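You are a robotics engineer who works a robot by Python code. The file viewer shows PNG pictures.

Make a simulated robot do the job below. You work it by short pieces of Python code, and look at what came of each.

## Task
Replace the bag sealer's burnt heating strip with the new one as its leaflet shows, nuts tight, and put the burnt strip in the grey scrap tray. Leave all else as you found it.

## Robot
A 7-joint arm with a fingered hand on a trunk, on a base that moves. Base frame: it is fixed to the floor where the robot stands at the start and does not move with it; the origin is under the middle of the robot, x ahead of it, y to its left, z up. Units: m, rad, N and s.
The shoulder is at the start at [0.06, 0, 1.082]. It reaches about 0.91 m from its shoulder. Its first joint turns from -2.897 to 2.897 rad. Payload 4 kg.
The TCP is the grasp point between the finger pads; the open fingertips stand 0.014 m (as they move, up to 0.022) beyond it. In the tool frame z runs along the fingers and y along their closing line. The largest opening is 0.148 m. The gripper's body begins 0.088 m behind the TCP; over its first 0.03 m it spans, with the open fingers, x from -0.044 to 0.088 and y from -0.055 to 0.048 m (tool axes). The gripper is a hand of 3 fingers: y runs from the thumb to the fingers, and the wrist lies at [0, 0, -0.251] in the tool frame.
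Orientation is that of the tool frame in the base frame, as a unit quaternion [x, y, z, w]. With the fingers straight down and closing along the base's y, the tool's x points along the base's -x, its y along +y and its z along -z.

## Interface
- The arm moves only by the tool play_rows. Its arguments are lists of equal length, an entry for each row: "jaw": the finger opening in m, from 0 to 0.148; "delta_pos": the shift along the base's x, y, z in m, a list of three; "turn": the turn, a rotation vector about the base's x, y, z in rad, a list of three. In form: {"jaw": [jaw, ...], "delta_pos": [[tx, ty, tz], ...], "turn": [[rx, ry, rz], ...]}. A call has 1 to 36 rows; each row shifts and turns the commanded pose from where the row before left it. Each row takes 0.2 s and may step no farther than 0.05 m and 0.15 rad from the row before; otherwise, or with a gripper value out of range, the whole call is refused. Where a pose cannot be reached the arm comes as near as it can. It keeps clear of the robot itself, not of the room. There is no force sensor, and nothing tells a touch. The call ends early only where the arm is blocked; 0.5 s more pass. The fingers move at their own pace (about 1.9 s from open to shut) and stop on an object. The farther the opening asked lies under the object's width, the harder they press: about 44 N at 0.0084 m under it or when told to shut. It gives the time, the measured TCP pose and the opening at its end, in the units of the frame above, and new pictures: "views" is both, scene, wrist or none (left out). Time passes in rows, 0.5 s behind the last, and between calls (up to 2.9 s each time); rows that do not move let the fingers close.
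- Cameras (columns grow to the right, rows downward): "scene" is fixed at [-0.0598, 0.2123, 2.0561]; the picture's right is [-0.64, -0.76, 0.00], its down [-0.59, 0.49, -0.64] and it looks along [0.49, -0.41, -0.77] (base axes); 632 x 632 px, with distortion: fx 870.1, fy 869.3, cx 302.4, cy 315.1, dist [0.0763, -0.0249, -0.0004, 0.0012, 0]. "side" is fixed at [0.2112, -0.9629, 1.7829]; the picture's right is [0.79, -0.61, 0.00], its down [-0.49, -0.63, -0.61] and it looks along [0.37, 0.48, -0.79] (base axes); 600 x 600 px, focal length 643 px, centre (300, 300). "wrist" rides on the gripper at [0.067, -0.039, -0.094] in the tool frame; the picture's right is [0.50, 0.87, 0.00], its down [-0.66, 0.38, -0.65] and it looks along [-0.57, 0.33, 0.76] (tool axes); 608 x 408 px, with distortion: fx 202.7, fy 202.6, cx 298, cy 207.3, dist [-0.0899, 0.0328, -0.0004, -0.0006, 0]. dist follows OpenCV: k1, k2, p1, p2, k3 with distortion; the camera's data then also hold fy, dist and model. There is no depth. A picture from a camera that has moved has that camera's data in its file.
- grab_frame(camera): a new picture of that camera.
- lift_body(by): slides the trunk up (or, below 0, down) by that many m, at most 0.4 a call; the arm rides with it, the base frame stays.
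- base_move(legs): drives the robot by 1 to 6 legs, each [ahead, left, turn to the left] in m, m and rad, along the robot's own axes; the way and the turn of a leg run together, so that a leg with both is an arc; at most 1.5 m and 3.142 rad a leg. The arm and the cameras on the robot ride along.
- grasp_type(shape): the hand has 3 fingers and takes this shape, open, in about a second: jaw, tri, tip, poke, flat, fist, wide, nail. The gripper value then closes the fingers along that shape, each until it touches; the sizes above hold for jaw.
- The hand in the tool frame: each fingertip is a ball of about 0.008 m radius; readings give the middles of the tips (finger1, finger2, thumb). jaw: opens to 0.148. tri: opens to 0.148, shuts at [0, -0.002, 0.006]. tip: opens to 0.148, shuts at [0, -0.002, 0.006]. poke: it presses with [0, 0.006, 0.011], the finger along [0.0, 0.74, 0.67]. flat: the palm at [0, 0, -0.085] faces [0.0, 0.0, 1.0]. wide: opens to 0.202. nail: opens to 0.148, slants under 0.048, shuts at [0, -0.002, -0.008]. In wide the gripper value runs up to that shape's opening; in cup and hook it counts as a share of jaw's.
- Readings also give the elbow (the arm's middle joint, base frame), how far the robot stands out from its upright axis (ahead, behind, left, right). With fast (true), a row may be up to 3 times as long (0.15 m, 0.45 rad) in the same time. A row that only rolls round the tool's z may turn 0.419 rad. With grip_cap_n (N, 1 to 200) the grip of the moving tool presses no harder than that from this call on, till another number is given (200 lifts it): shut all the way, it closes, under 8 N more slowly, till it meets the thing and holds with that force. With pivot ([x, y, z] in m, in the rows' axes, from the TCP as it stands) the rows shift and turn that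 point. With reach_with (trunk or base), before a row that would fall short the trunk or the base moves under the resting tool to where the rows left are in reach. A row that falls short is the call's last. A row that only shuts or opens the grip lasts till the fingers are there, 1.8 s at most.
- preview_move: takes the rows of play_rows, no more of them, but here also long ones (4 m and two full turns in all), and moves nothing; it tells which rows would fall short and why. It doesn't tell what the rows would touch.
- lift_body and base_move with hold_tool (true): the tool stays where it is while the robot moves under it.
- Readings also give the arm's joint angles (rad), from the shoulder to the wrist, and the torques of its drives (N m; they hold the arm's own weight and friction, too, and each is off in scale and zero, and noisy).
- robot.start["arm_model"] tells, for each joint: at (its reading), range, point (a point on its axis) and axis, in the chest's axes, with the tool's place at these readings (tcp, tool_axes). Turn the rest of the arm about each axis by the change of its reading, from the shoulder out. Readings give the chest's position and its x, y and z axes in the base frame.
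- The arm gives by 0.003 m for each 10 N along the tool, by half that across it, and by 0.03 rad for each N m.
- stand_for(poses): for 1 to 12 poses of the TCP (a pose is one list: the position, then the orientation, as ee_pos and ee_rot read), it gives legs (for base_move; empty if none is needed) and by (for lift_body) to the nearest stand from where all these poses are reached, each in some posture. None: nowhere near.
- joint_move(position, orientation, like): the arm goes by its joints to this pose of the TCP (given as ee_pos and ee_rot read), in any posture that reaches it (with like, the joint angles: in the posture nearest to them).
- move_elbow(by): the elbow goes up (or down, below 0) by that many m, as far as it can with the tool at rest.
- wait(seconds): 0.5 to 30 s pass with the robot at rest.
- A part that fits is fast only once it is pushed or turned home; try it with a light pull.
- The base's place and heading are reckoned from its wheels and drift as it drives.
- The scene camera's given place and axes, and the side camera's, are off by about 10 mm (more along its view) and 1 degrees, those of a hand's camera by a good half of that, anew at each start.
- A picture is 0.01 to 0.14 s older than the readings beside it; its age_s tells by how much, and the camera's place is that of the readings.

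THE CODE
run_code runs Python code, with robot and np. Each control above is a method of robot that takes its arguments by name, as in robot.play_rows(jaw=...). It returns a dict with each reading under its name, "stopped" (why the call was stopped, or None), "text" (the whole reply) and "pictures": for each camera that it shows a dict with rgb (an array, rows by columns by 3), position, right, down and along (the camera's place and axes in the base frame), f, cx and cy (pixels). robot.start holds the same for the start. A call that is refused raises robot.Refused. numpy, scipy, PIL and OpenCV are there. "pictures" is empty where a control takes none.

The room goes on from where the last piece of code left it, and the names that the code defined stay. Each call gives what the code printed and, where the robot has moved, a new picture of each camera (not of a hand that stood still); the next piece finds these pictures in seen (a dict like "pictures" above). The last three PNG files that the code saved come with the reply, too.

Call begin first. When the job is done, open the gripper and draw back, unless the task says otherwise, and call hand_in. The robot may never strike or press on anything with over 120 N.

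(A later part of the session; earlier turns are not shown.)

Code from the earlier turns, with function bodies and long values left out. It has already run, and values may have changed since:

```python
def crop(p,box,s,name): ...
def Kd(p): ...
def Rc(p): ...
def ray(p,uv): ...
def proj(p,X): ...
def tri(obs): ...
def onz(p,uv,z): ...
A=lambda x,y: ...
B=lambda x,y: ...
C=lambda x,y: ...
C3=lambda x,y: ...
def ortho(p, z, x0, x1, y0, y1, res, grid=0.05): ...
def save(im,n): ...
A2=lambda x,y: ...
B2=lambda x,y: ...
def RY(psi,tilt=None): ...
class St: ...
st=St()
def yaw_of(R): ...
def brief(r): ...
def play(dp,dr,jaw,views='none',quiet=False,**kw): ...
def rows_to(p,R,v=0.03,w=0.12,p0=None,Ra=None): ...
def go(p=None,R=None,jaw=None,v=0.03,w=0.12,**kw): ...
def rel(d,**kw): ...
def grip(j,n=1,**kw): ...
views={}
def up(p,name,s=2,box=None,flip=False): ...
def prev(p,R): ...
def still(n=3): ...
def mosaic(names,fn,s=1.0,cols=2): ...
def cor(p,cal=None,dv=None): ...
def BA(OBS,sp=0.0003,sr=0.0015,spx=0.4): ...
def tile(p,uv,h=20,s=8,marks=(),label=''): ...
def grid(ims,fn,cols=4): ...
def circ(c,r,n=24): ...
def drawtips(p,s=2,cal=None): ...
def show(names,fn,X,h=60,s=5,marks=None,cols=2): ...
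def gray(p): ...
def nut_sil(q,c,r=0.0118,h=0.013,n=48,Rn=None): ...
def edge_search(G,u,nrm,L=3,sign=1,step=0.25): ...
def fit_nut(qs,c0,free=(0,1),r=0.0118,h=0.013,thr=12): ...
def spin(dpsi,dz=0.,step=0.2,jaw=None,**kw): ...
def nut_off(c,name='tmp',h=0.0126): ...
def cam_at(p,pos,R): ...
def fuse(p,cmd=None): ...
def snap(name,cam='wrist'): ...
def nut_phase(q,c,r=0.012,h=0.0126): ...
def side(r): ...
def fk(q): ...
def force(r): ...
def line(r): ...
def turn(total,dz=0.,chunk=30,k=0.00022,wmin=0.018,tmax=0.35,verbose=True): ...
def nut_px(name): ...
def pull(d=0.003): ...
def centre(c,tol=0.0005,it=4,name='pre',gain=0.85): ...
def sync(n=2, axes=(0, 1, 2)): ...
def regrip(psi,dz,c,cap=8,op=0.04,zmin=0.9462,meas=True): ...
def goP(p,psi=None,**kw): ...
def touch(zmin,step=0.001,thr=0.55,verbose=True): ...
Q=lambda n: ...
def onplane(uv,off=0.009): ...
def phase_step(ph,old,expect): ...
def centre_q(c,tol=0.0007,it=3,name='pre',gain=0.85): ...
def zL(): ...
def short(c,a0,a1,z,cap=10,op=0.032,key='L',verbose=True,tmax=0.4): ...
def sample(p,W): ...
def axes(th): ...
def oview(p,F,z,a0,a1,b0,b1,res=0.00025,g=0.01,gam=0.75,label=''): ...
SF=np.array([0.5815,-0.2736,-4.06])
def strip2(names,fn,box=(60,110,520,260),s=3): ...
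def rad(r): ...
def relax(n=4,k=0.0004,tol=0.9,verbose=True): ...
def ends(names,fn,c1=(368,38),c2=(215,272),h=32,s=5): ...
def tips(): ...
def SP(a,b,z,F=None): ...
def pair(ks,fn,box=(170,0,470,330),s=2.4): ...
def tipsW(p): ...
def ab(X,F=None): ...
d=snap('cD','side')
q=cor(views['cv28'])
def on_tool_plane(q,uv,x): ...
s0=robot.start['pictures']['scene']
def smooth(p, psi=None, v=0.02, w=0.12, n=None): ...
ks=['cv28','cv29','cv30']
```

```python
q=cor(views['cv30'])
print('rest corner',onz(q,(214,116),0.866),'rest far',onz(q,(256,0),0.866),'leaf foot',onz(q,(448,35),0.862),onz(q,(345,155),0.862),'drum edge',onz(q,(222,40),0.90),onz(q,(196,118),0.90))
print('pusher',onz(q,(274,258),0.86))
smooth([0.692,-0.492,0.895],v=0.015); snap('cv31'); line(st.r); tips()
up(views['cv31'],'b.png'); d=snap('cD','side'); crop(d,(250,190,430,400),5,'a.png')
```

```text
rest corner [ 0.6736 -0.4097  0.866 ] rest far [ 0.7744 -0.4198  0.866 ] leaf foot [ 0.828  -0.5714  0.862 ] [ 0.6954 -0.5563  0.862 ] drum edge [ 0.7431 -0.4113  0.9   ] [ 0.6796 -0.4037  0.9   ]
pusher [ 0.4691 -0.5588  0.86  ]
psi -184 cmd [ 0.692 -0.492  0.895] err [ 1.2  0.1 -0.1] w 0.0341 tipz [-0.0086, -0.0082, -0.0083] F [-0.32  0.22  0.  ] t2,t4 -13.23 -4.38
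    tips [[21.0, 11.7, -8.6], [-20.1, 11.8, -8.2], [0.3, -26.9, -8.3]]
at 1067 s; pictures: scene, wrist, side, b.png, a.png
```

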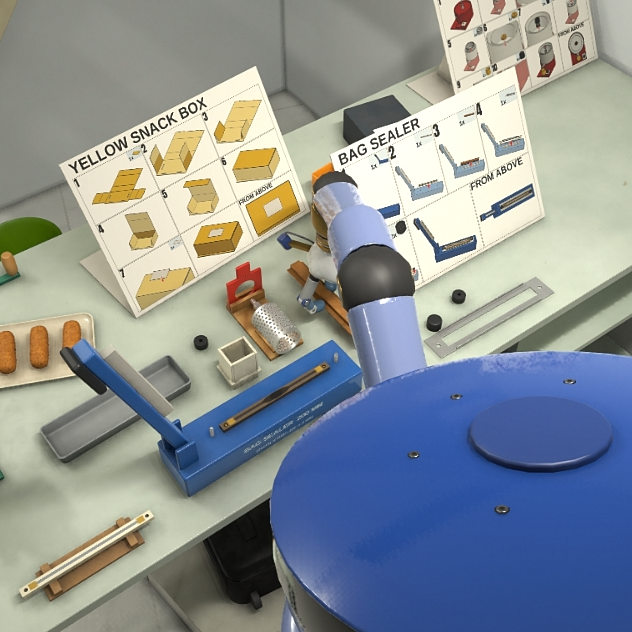

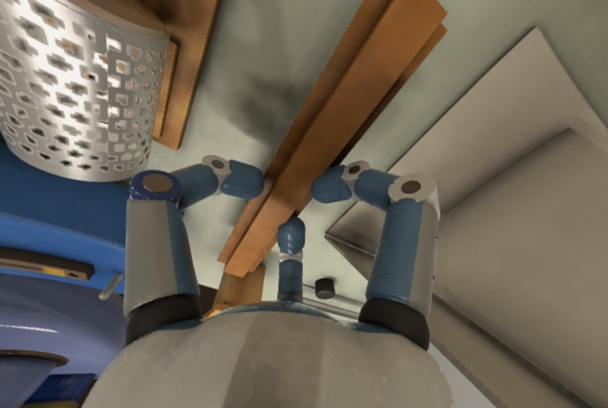

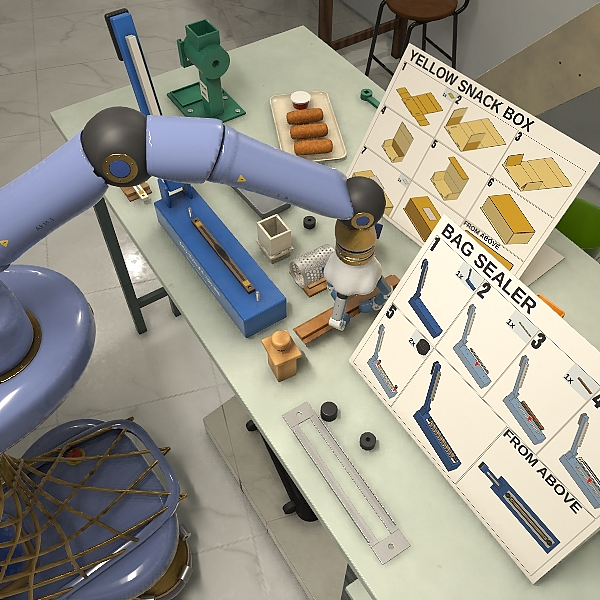

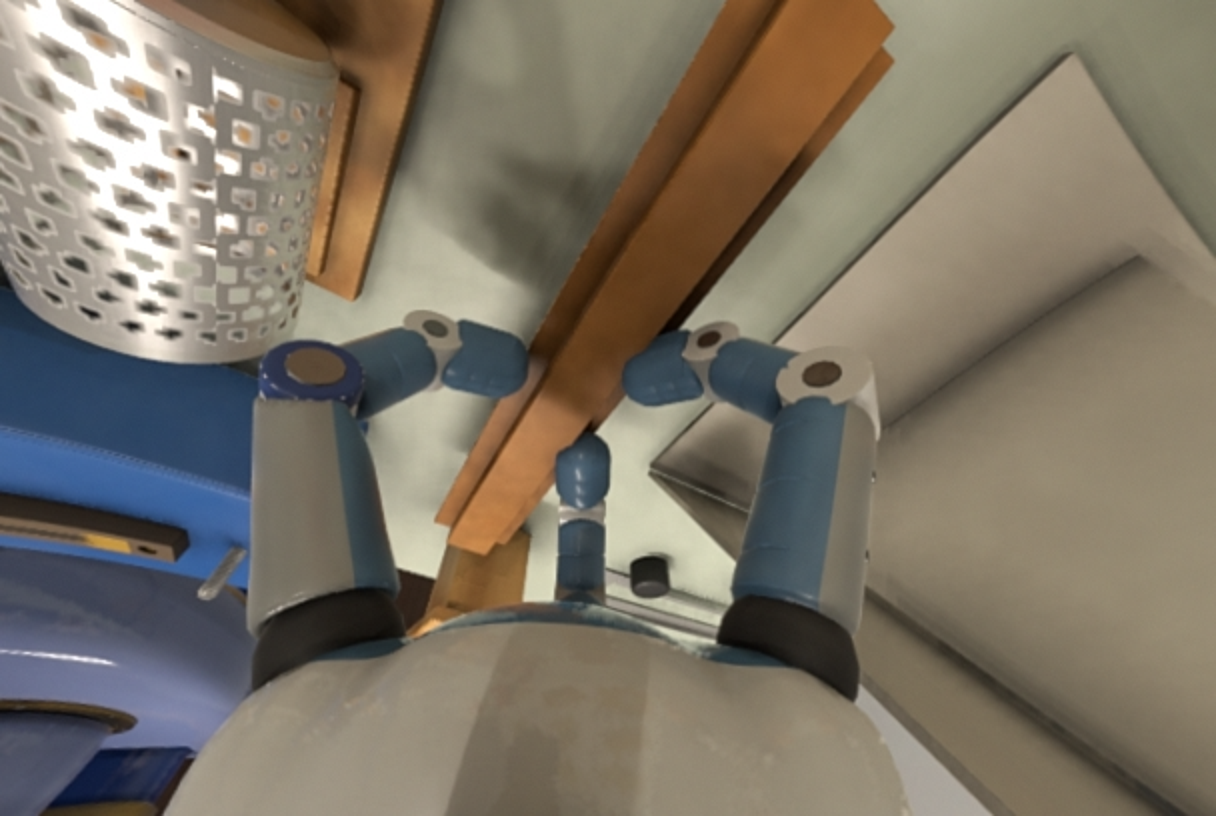

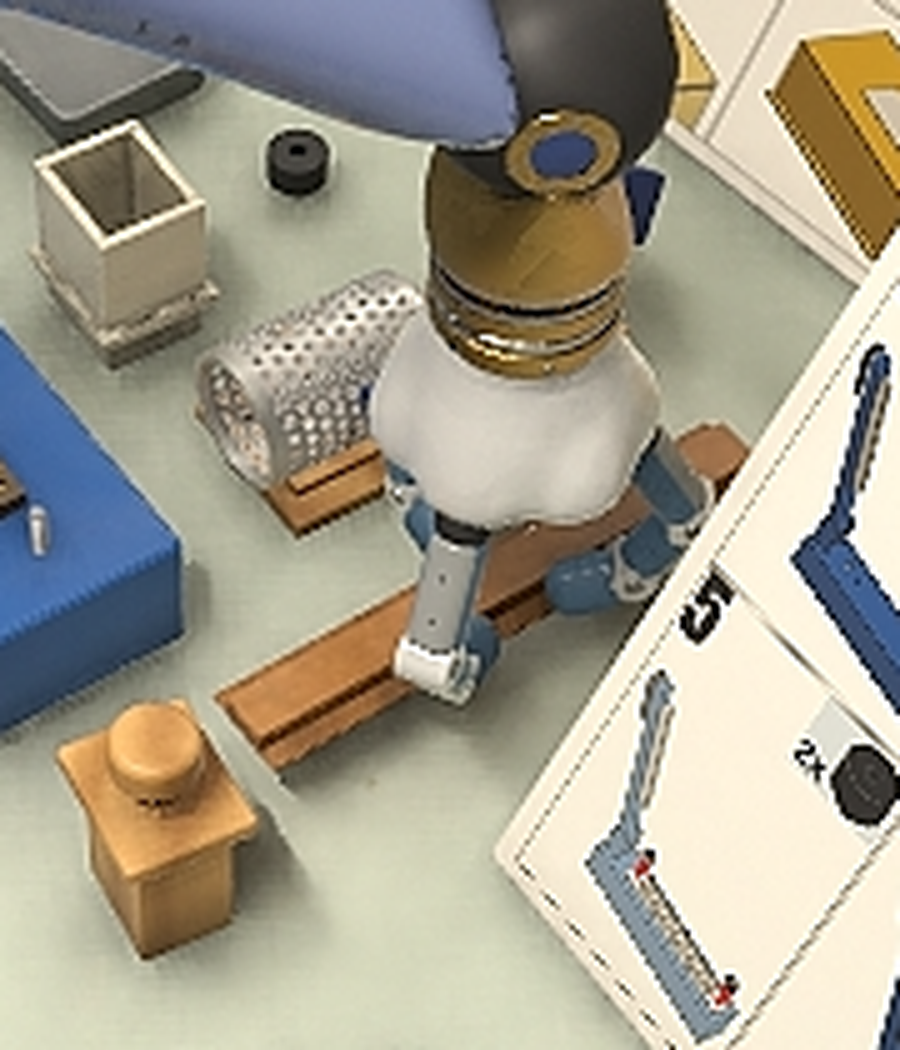

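```python
smooth([0.692,-0.492,0.872],v=0.008); print(sync(1)); go([0.692,-0.492,0.868],v=0.003,quiet=True); line(st.r)
print(touch(0.859,step=0.001,thr=0.5)); tips(); snap('cv32')
ks=['cv31','cv32']
grid([tile(views[k],(420,35),36,5,label=k) for k in ks]+[tile(views[k],(240,265),36,5,label=k) for k in ks],'a.png',2)
```

```text
[-0.0011 -0.0004 -0.0006]
psi -184 cmd [ 0.692 -0.492  0.868] err [ 1.1  1.5 -0.1] w 0.0341 tipz [-0.0086, -0.0082, -0.0083] F [-0.39  0.12  0.03] t2,t4 -13.35 -4.35
psi -184 cmd [ 0.692 -0.492  0.867] err [ 0.1 -0.4 -0.5] w 0.0341 tipz [-0.0086, -0.0082, -0.0083] F [-0.41  0.02  0.01] t2,t4 -13.05 -4.61
psi -184 cmd [ 0.692 -0.492  0.866] err [0.3 1.7 0.2] w 0.0341 tipz [-0.0086, -0.0082, -0.0083] F [-0.23 -0.34  0.  ] t2,t4 -13.24 -4.6
psi -184 cmd [ 0.692 -0.492  0.865] err [ 0.6  1.2 -0.1] w 0.0341 tipz [-0.0086, -0.0082, -0.0083] F [-0.52  0.07  0.  ] t2,t4 -13.03 -4.58
psi -184 cmd [ 0.692 -0.492  0.864] err [0.9 0.3 0.7] w 0.0341 tipz [-0.0086, -0.0082, -0.0083] F [-0.35  0.04  0.01] t2,t4 -13.22 -4.5
psi -184 cmd [ 0.692 -0.492  0.863] err [1.1 0.3 1.3] w 0.0341 tipz [-0.0086, -0.0082, -0.0083] F [-0.39 -0.02  0.  ] t2,t4 -13.1 -4.6
psi -184 cmd [ 0.692 -0.492  0.862] err [1.3 0.1 0.4] w 0.0341 tipz [-0.0086, -0.0082, -0.0083] F [-0.26 -0.04  0.  ] t2,t4 -13.44 -4.53
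psi -184 cmd [ 0.692 -0.492  0.861] err [ 3.2  0.4 -0.2] w 0.0341 tipz [-0.0086, -0.0082, -0.0083] F [-0.27  0.02  0.02] t2,t4 -13.41 -4.52
psi -184 cmd [ 0.692 -0.492  0.86 ] err [1.6 1.  0.6] w 0.0341 tipz [-0.0086, -0.0082, -0.0083] F [ 0.11 -0.04  0.03] t2,t4 -12.98 -4.14
psi -184 cmd [ 0.692 -0.492  0.859] err [1.6 1.  1.5] w 0.0347 tipz [-0.0086, -0.0082, -0.0083] F [-0.65  0.08  0.01] t2,t4 -11.91 -3.97
True
    tips [[21.0, 11.7, -8.6], [-20.1, 11.8, -8.2], [0.3, -26.9, -8.3]]
at 1074 s; pictures: scene, wrist, side, a.png
```

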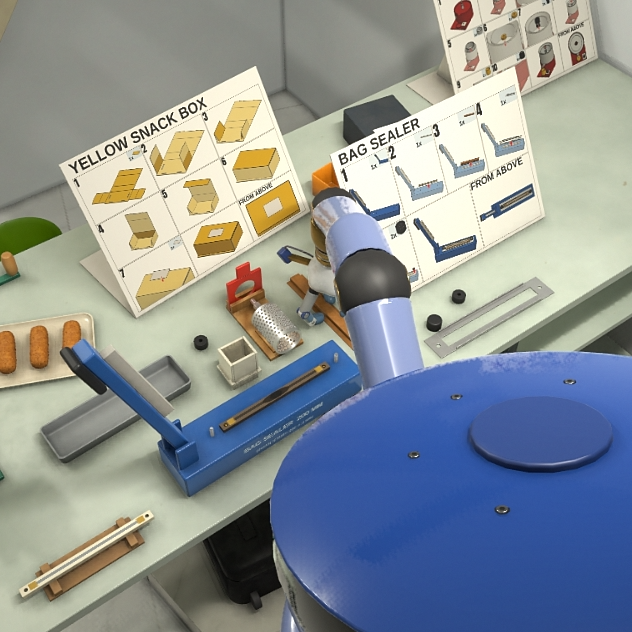

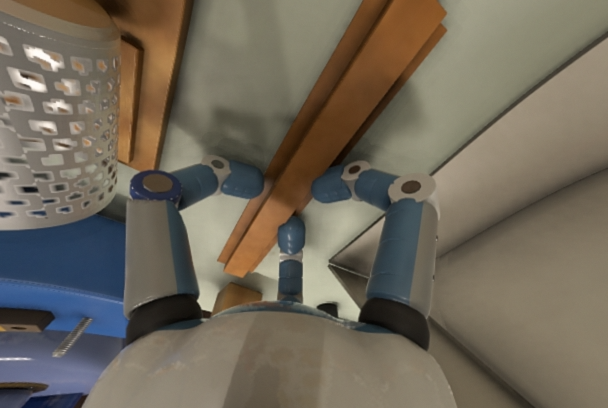

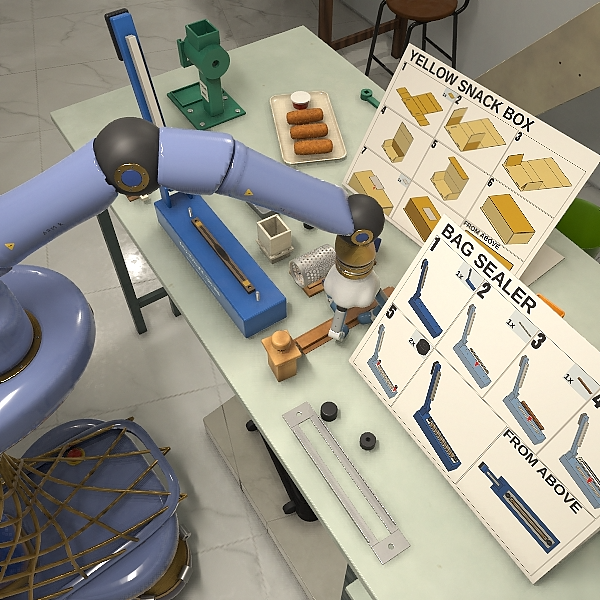

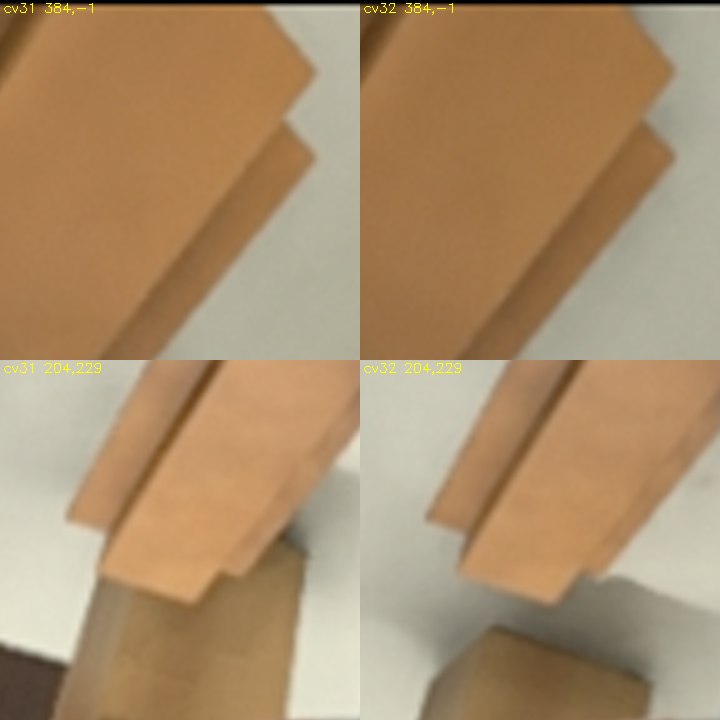

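```python
rel([0,0,0.0007],quiet=True)
CP=st.p.copy(); CPm=views['cv32']['ee_pos'].copy(); print(CP,CPm)
grip(0.047,1,quiet=True); still(2); line(st.r); tips(); snap('cv33')
rel([0,0,0.004],v=0.002,quiet=True); snap('cv34'); rel([0,0,0.012],v=0.004,quiet=True); snap('cv35'); line(st.r)
smooth([st.p[0],st.p[1],0.92],v=0.02); snap('cv36')
smooth([st.p[0],st.p[1],0.985],v=0.025)
mosaic(['cv33','cv34','cv35','cv36'],'a.png',1.0)
```

```text
[ 0.692  -0.492   0.8597] [ 0.693  -0.4913  0.86  ]
psi -184 cmd [ 0.692  -0.492   0.8597] err [1.4 1.3 2.2] w 0.0483 tipz [-0.0081, -0.0083, -0.0076] F [-0.11 -0.09  0.  ] t2,t4 -11.56 -3.6
    tips [[28.3, 15.8, -8.1], [-28.0, 16.1, -8.3], [0.3, -31.6, -7.6]]
psi -184 cmd [ 0.692  -0.492   0.8757] err [0.7 1.3 0.7] w 0.0485 tipz [-0.0081, -0.0083, -0.0076] F [ 0.2  -0.19  0.04] t2,t4 -13.32 -4.52
at 1081 s; pictures: scene, wrist, side, a.png
```

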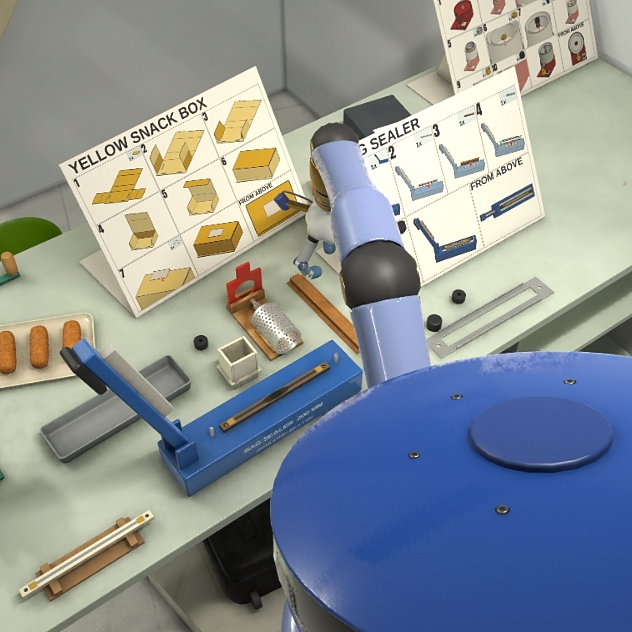

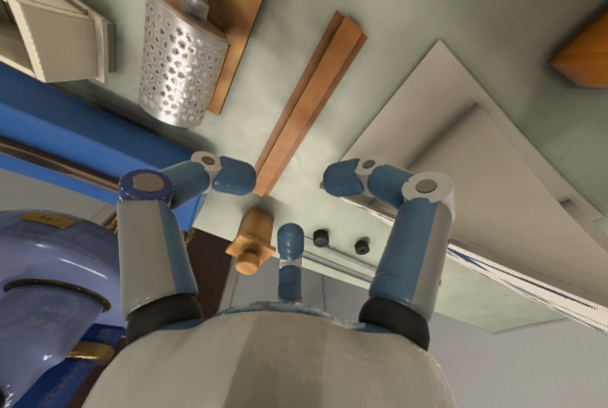

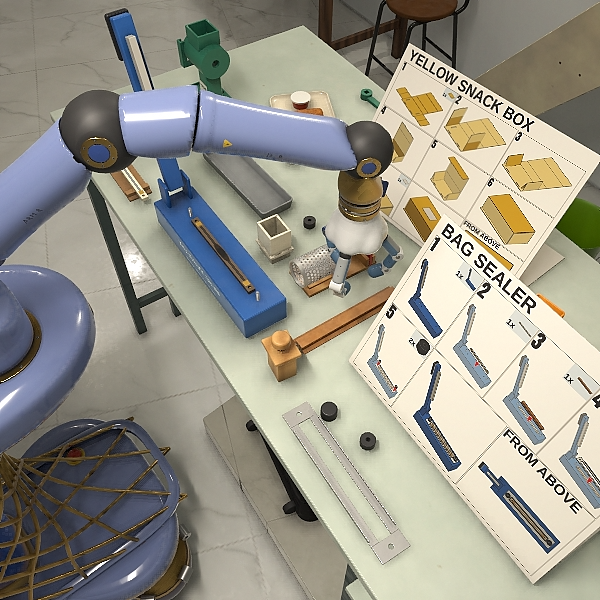

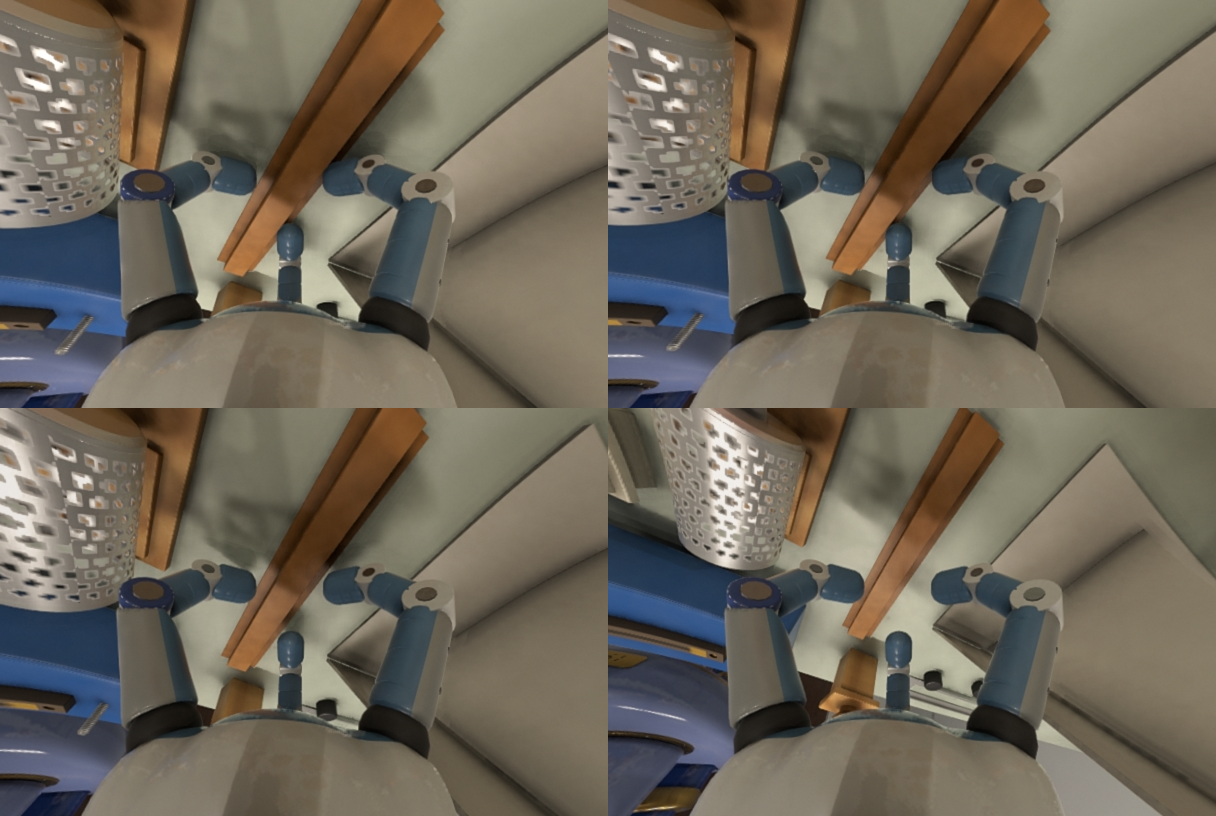

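```python
smooth(SP(-0.06,-0.005,0.985),-274.06,v=0.035,w=0.14)
smooth(SP(-0.06,-0.02,0.945),v=0.02); sync(2); snap('s1')
smooth(SP(-0.03,-0.005,0.945),v=0.02); sync(2); snap('s2')
smooth(SP(-0.0,-0.005,0.96),v=0.02); sync(1); snap('s3')
spin(180,step=0.3); print(st.psi)
smooth(SP(0.03,0.01,0.945),v=0.02); sync(2); snap('s4')
smooth(SP(0.045,0.03,0.945),v=0.02); sync(2); snap('s5')
mosaic(['s1','s2','s4','s5'],'a.png',1.0)
save(np.vstack([oview(cor(views[k]),SF,0.925,-0.14,0.14,-0.02,0.02,0.00022,label=k) for k in ('s1','s2','s3','s4','s5')]),'b.png')
```

```text
-94.06
at 1096 s; pictures: scene, wrist, side, a.png, b.png
```

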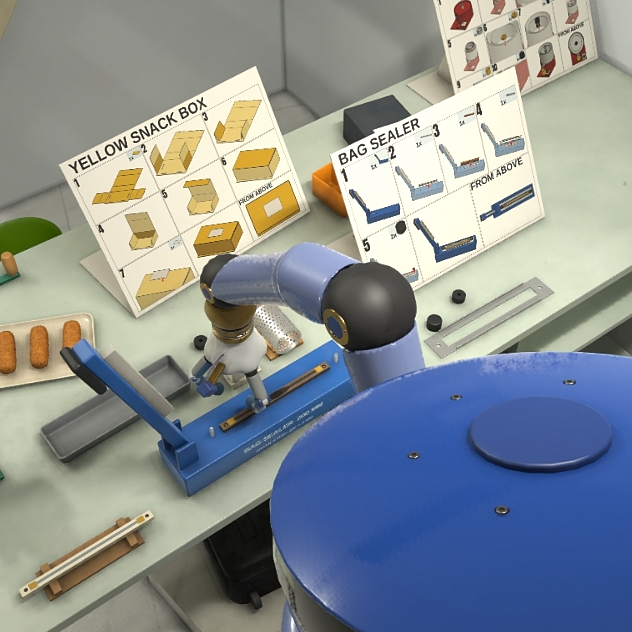

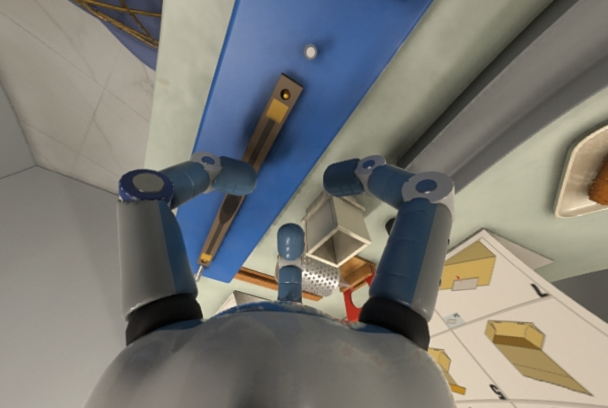

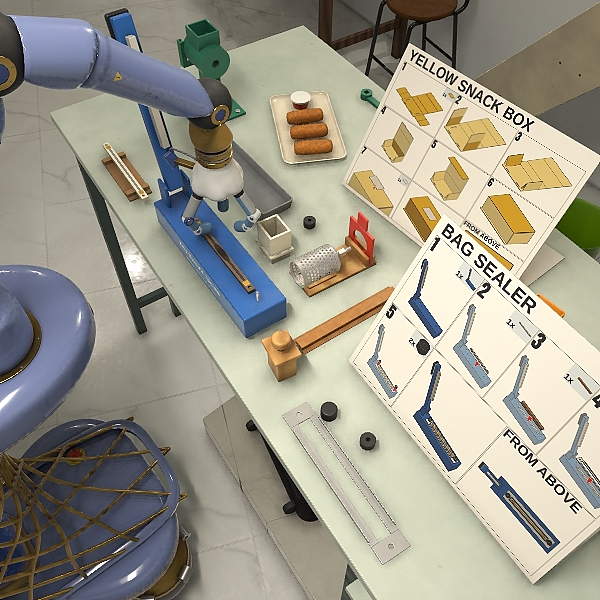

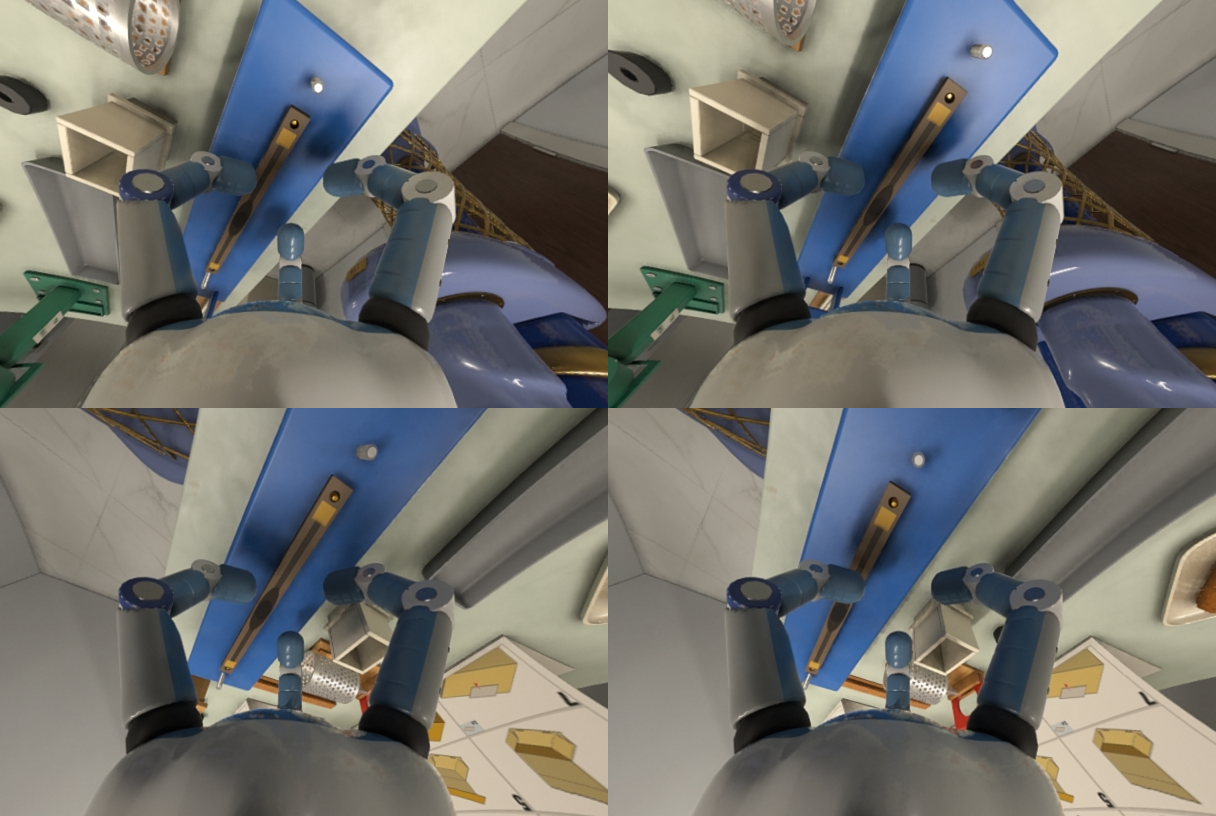

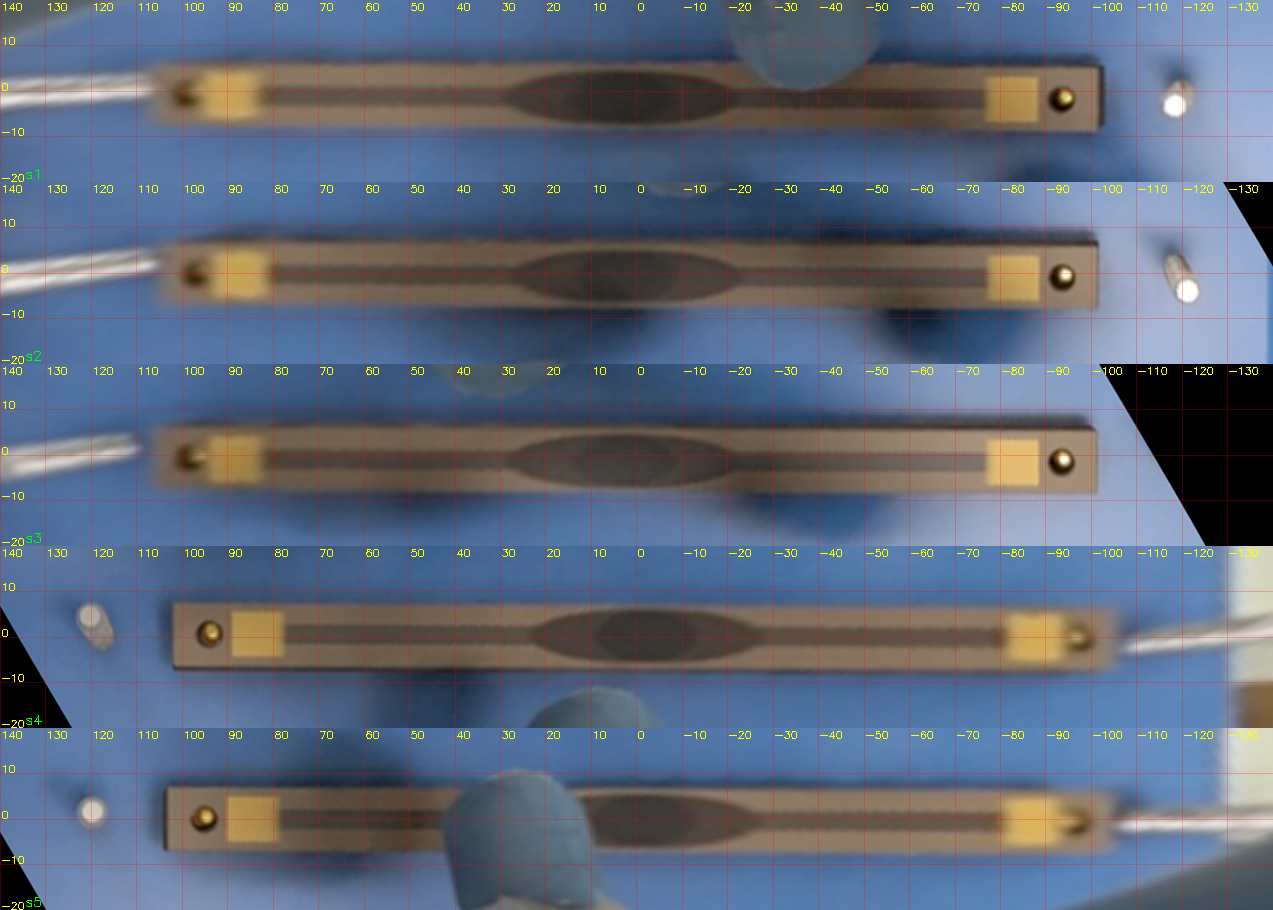

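```python
grid([tile(views['s1'],(295,122),22,8,label='s1'),tile(views['s2'],(342,96),22,8,label='s2'),tile(views['s3'],(345,48),22,8,label='s3'),tile(views['s4'],(335,88),22,8,label='s4'),tile(views['s5'],(286,94),22,8,label='s5')],'a.png',3)
grip(0.040,1,quiet=True,grip_cap_n=5)
T=SP(0.0005,0.0047,0.938); smooth(T,v=0.015); print(sync(2)); go(T,quiet=True); print(sync(2)); go(T,quiet=True); snap('s6')
rel([0,0,-0.012],v=0.004,quiet=True); line(st.r); tips()
print(touch(0.9185,step=0.001,thr=0.45)); tips()
p=snap('s7'); print((ab(tipsW(p))*1000).round(1))
save(np.vstack([oview(cor(views[k]),SF,0.926,-0.14,0.14,-0.04,0.04,0.00025,label=k) for k in ('s6','s7')]),'b.png')
```

```text
[-0.0004  0.0006 -0.0001]
[ 0.0004 -0.0009  0.    ]
psi -94 cmd [ 0.5862 -0.2734  0.926 ] err [-0.   0.1 -0.1] w 0.0404 tipz [-0.0076, -0.0077, -0.0077] F [-0.12 -0.04  0.  ] t2,t4 -8.69 -3.62
    tips [[24.1, 14.5, -7.6], [-24.3, 13.2, -7.7], [0.4, -27.4, -7.7]]
psi -94 cmd [ 0.5862 -0.2734  0.925 ] err [-0.7  1.9 -0.6] w 0.0404 tipz [-0.0076, -0.0077, -0.0077] F [-0.24  0.29  0.05] t2,t4 -8.66 -3.74
psi -94 cmd [ 0.5862 -0.2734  0.924 ] err [-1.5  1.7  0.1] w 0.0404 tipz [-0.0076, -0.0077, -0.0077] F [-0.23  0.05  0.02] t2,t4 -8.27 -3.63
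psi -94 cmd [ 0.5862 -0.2734  0.923 ] err [ 0.2 -0.2 -1.1] w 0.0404 tipz [-0.0076, -0.0077, -0.0077] F [-0.18  0.12  0.01] t2,t4 -8.25 -3.57
psi -94 cmd [ 0.5862 -0.2734  0.922 ] err [ 0.1 -0.1 -0.1] w 0.0404 tipz [-0.0076, -0.0077, -0.0077] F [ 0.06 -0.12  0.  ] t2,t4 -8.43 -3.72
psi -94 cmd [ 0.5862 -0.2734  0.921 ] err [-1.8 -1.  -0.1] w 0.0404 tipz [-0.0076, -0.0077, -0.0077] F [ 0.16 -0.26 -0.03] t2,t4 -8.57 -3.62
psi -94 cmd [ 0.5862 -0.2734  0.92  ] err [-1.9 -1.   0.9] w 0.0404 tipz [-0.0076, -0.0077, -0.0077] F [0.02 0.14 0.02] t2,t4 -8.13 -3.65
psi -94 cmd [ 0.5862 -0.2734  0.919 ] err [-0.1  0.2  2.1] w 0.0406 tipz [-0.0076, -0.0077, -0.0077] F [ 0.12 -0.58 -0.04] t2,t4 -8.03 -3.13
True
    tips [[24.1, 14.5, -7.6], [-24.3, 13.2, -7.7], [0.4, -27.4, -7.7]]
[[ 24.8  19.  927.8]
 [-23.6  17.8 927.8]
 [  1.  -22.9 927.8]]
at 1105 s; pictures: scene, wrist, side, a.png, b.png
```

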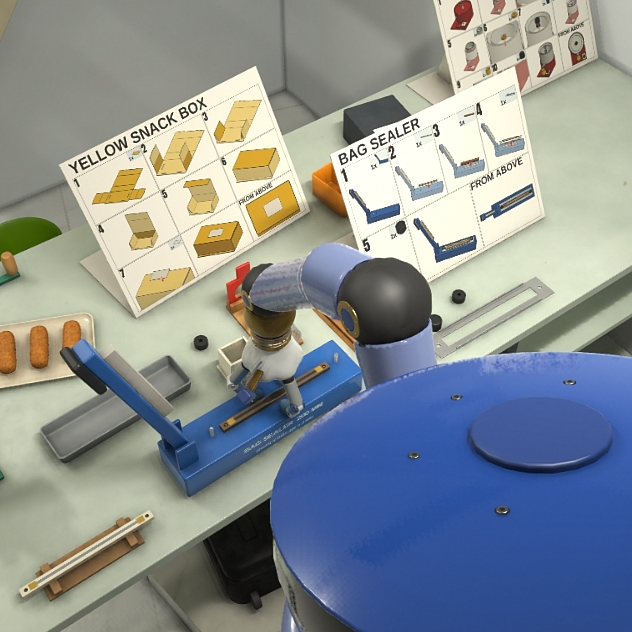

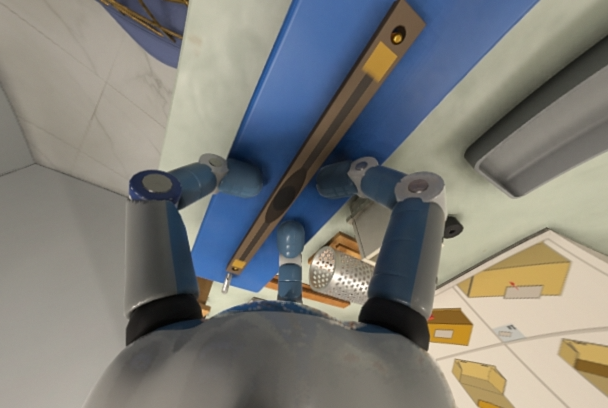

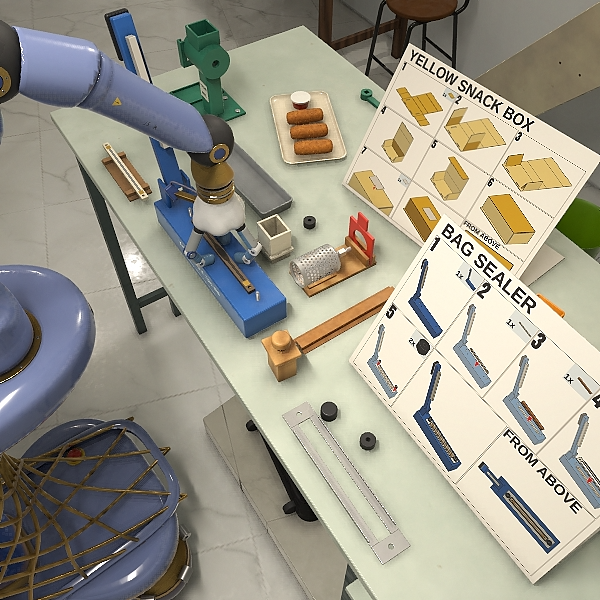

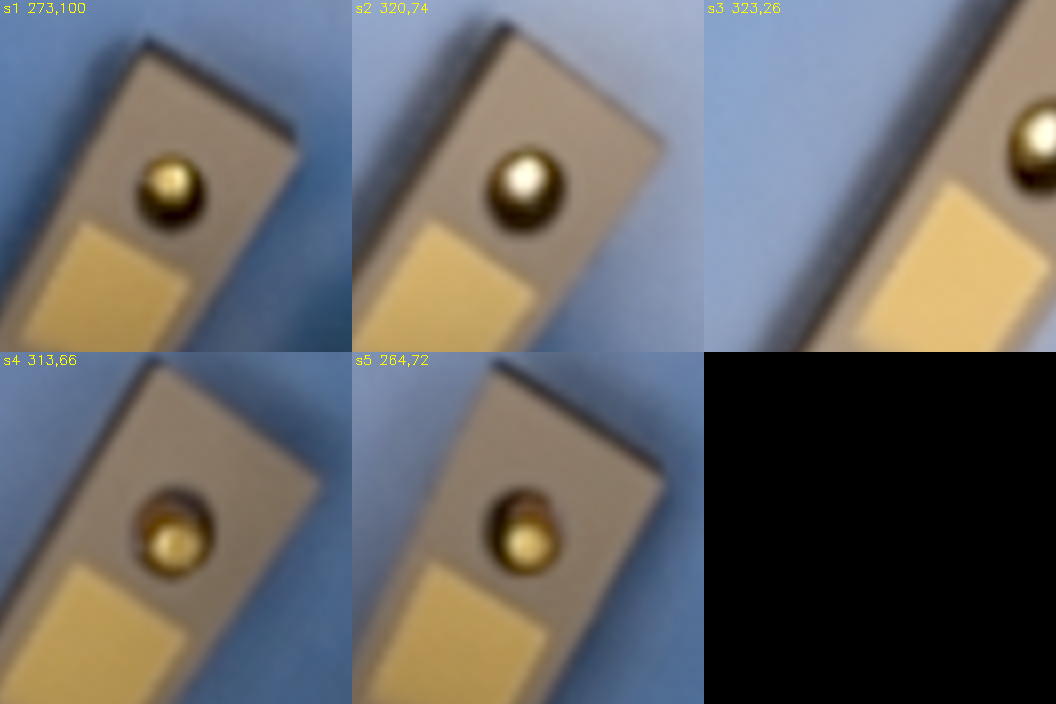

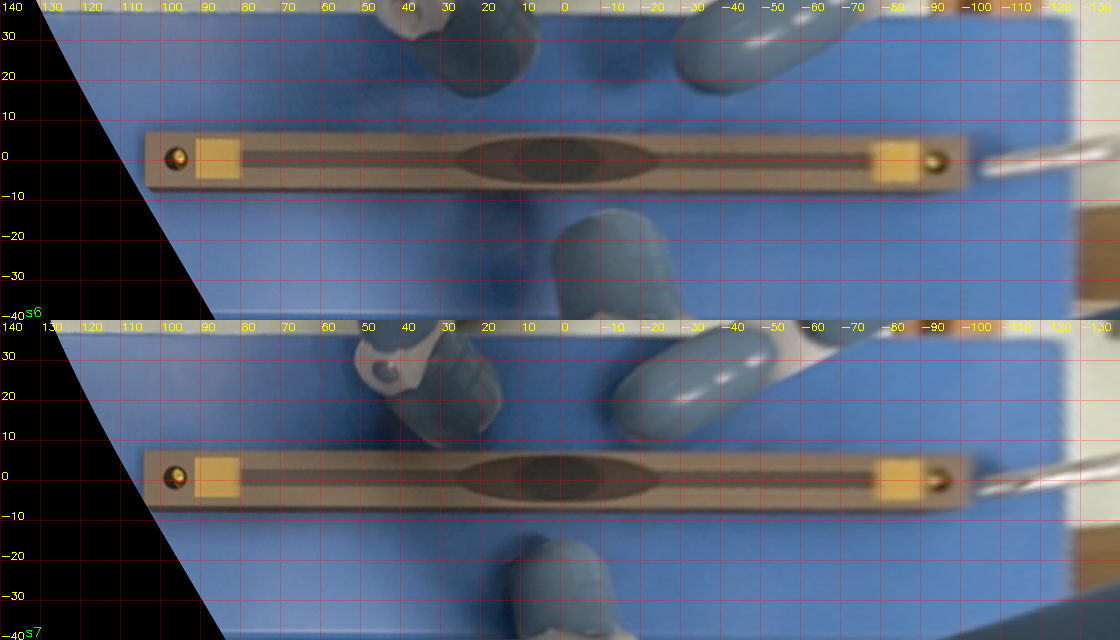

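```python
rel([0,0,0.0004],quiet=True); line(st.r)
grip(0.016,1,quiet=True,grip_cap_n=5); line(st.r); tips()
for i in range(3):
    still(4); line(st.r); tips()
p=snap('s8'); print((ab(tipsW(p))*1000).round(1))
relax(3); snap('s9')
ks=['s7','s8','s9']
grid([tile(views[k],(398,36),30,6,label=k) for k in ks]+[tile(views[k],(234,272),30,6,label=k) for k in ks]+[tile(views[k],(288,195),36,5,label=k) for k in ks],'a.png',3)
```

```text
psi -94 cmd [ 0.5862 -0.2734  0.9194] err [-0.1  0.3  1.6] w 0.0405 tipz [-0.0076, -0.008, -0.0077] F [ 0.66 -0.35 -0.05] t2,t4 -7.8 -3.26
psi -94 cmd [ 0.5862 -0.2734  0.9194] err [ 0.9 -0.1 -0.4] w 0.0288 tipz [-0.0094, -0.0097, -0.0089] F [0.05 0.37 0.05] t2,t4 -8.14 -3.75
    tips [[16.4, 9.9, -9.4], [-17.5, 10.5, -9.7], [0.4, -21.4, -8.9]]
psi -94 cmd [ 0.5862 -0.2734  0.9194] err [ 1.3 -0.1 -0.2] w 0.0197 tipz [-0.0093, -0.0099, -0.0088] F [ 1.18 -0.33 -0.03] t2,t4 -8.54 -3.37
    tips [[12.8, 9.1, -9.3], [-12.4, 8.1, -9.9], [-0.5, -18.0, -8.8]]
psi -94 cmd [ 0.5862 -0.2734  0.9194] err [ 1.3 -0.1 -0.2] w 0.019 tipz [-0.0093, -0.0099, -0.0088] F [ 1.2   0.14 -0.  ] t2,t4 -8.2 -3.26
    tips [[12.8, 9.1, -9.3], [-12.4, 8.1, -9.9], [-0.5, -18.0, -8.8]]
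psi -94 cmd [ 0.5862 -0.2734  0.9194] err [1.2 0.1 0.1] w 0.0184 tipz [-0.0093, -0.0095, -0.0088] F [ 2.4  -1.26  0.  ] t2,t4 -7.71 -2.57
    tips [[12.8, 9.1, -9.3], [-12.4, 8.7, -9.5], [-0.5, -18.0, -8.8]]
[[ 13.5  14.1 929. ]
 [-11.7  13.7 929.1]
 [  0.2 -13.  928.4]]
psi -94 cmd [ 0.5872 -0.2739  0.9194] err [-0.1  0.   1. ] w 0.0183 tipz [-0.0098, -0.0093, -0.0088] F [-0.33  0.51  0.03] t2,t4 -8.24 -3.56
   r [15.2 16.4 18. ]
at 1109 s; pictures: scene, wrist, side, a.png
```

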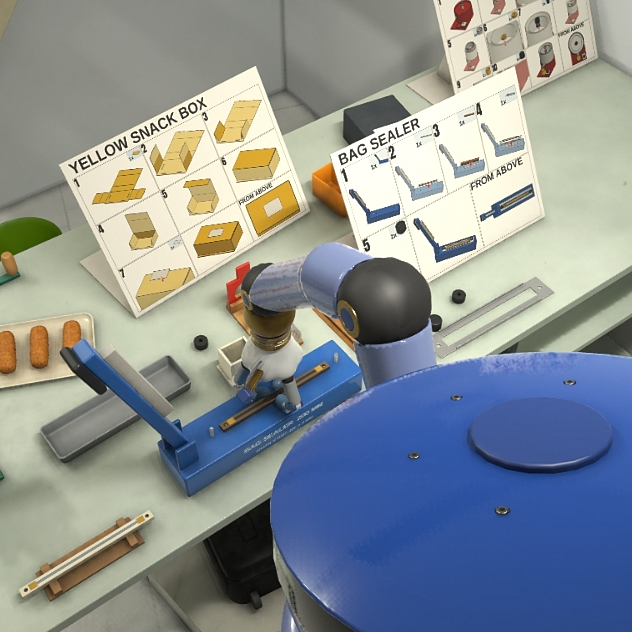

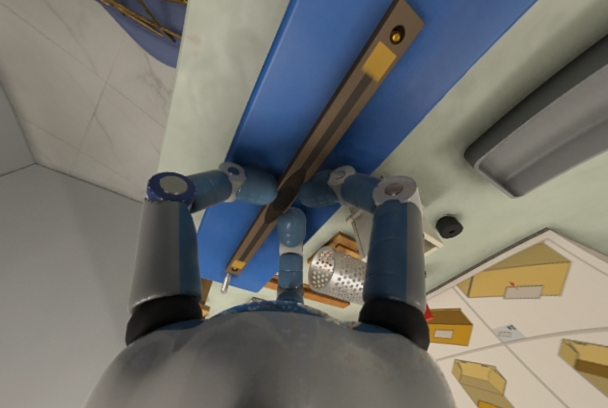

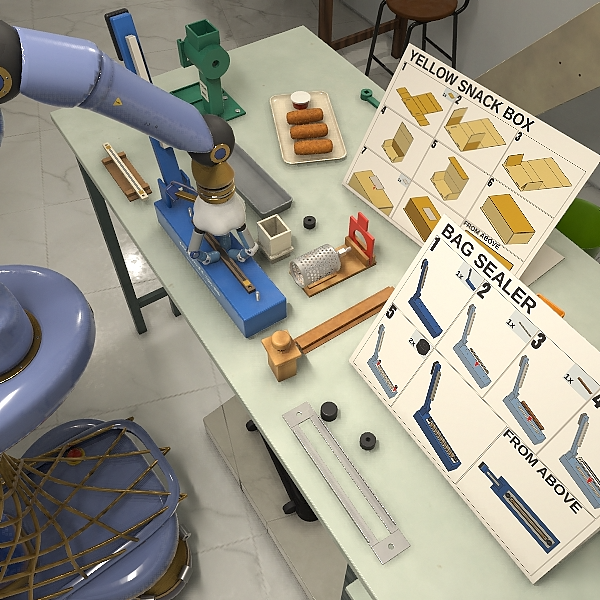

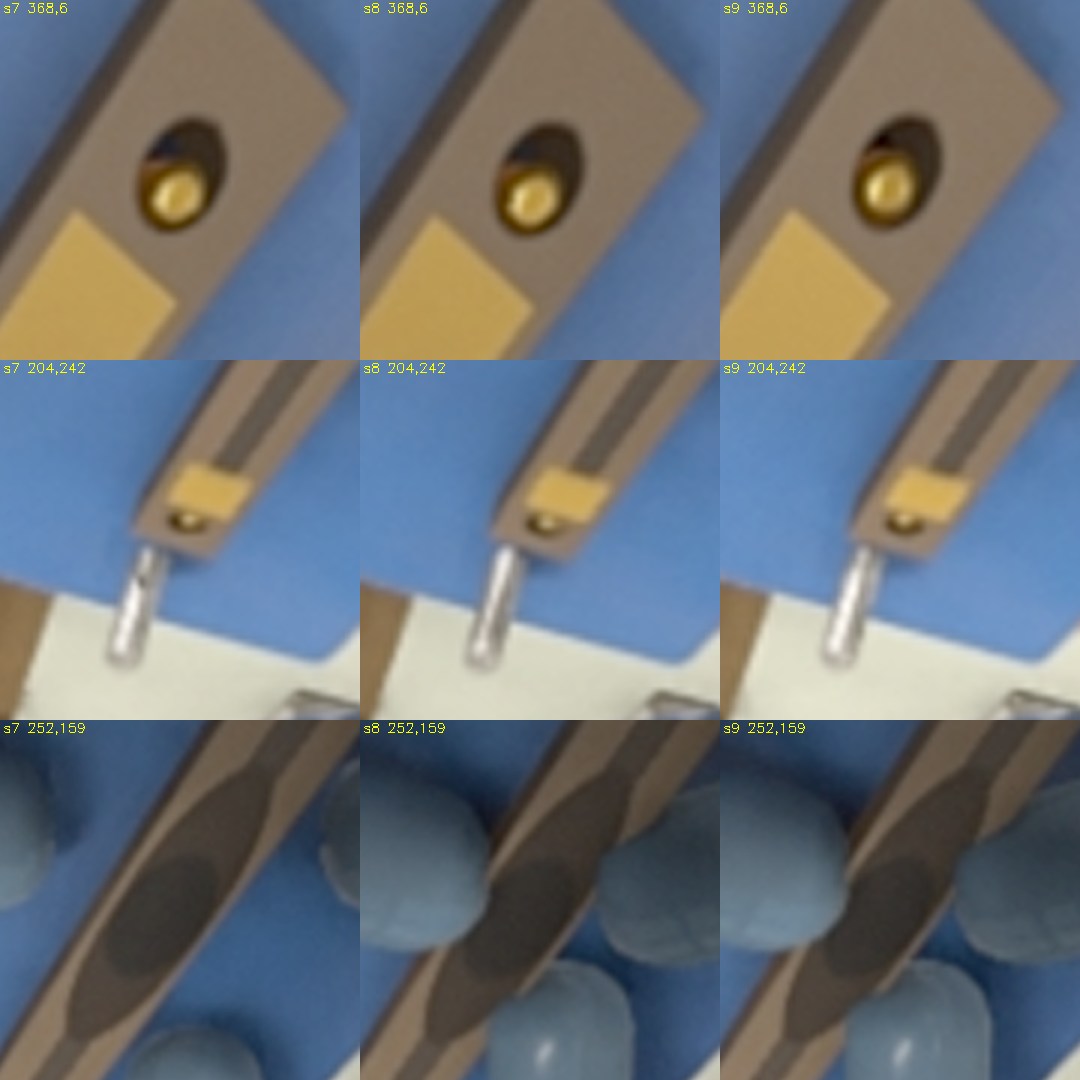

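```python
for i in range(3):
    rel([0,0,0.002],quiet=True); line(st.r); tips(); snap('s1%d'%i)
ks=['s10','s11','s12']
grid([tile(views[k],(398,36),30,6,label=k) for k in ks]+[tile(views[k],(234,272),30,6,label=k) for k in ks]+[tile(views[k],(288,195),36,5,label=k) for k in ks],'a.png',3)
```

```text
psi -94 cmd [ 0.5872 -0.2739  0.9214] err [-0.4  0.4 -1.1] w 0.0186 tipz [-0.0082, -0.0096, -0.0084] F [ 0.33 -0.49 -0.04] t2,t4 -8.84 -4.05
    tips [[12.2, 8.5, -8.2], [-11.8, 9.4, -9.6], [0.4, -18.3, -8.4]]
psi -94 cmd [ 0.5872 -0.2739  0.9234] err [-1.6  0.4 -1.1] w 0.0186 tipz [-0.0082, -0.0096, -0.0084] F [ 0.3  -0.13 -0.01] t2,t4 -8.45 -3.91
    tips [[12.2, 8.5, -8.2], [-11.8, 9.4, -9.6], [0.4, -18.3, -8.4]]
psi -94 cmd [ 0.5872 -0.2739  0.9254] err [-0.2  0.  -1.2] w 0.0186 tipz [-0.0082, -0.0096, -0.0084] F [ 0.33 -0.46 -0.02] t2,t4 -8.65 -4.05
    tips [[12.2, 8.5, -8.2], [-11.8, 9.4, -9.6], [0.4, -18.3, -8.4]]
at 1111 s; pictures: scene, wrist, side, a.png
```

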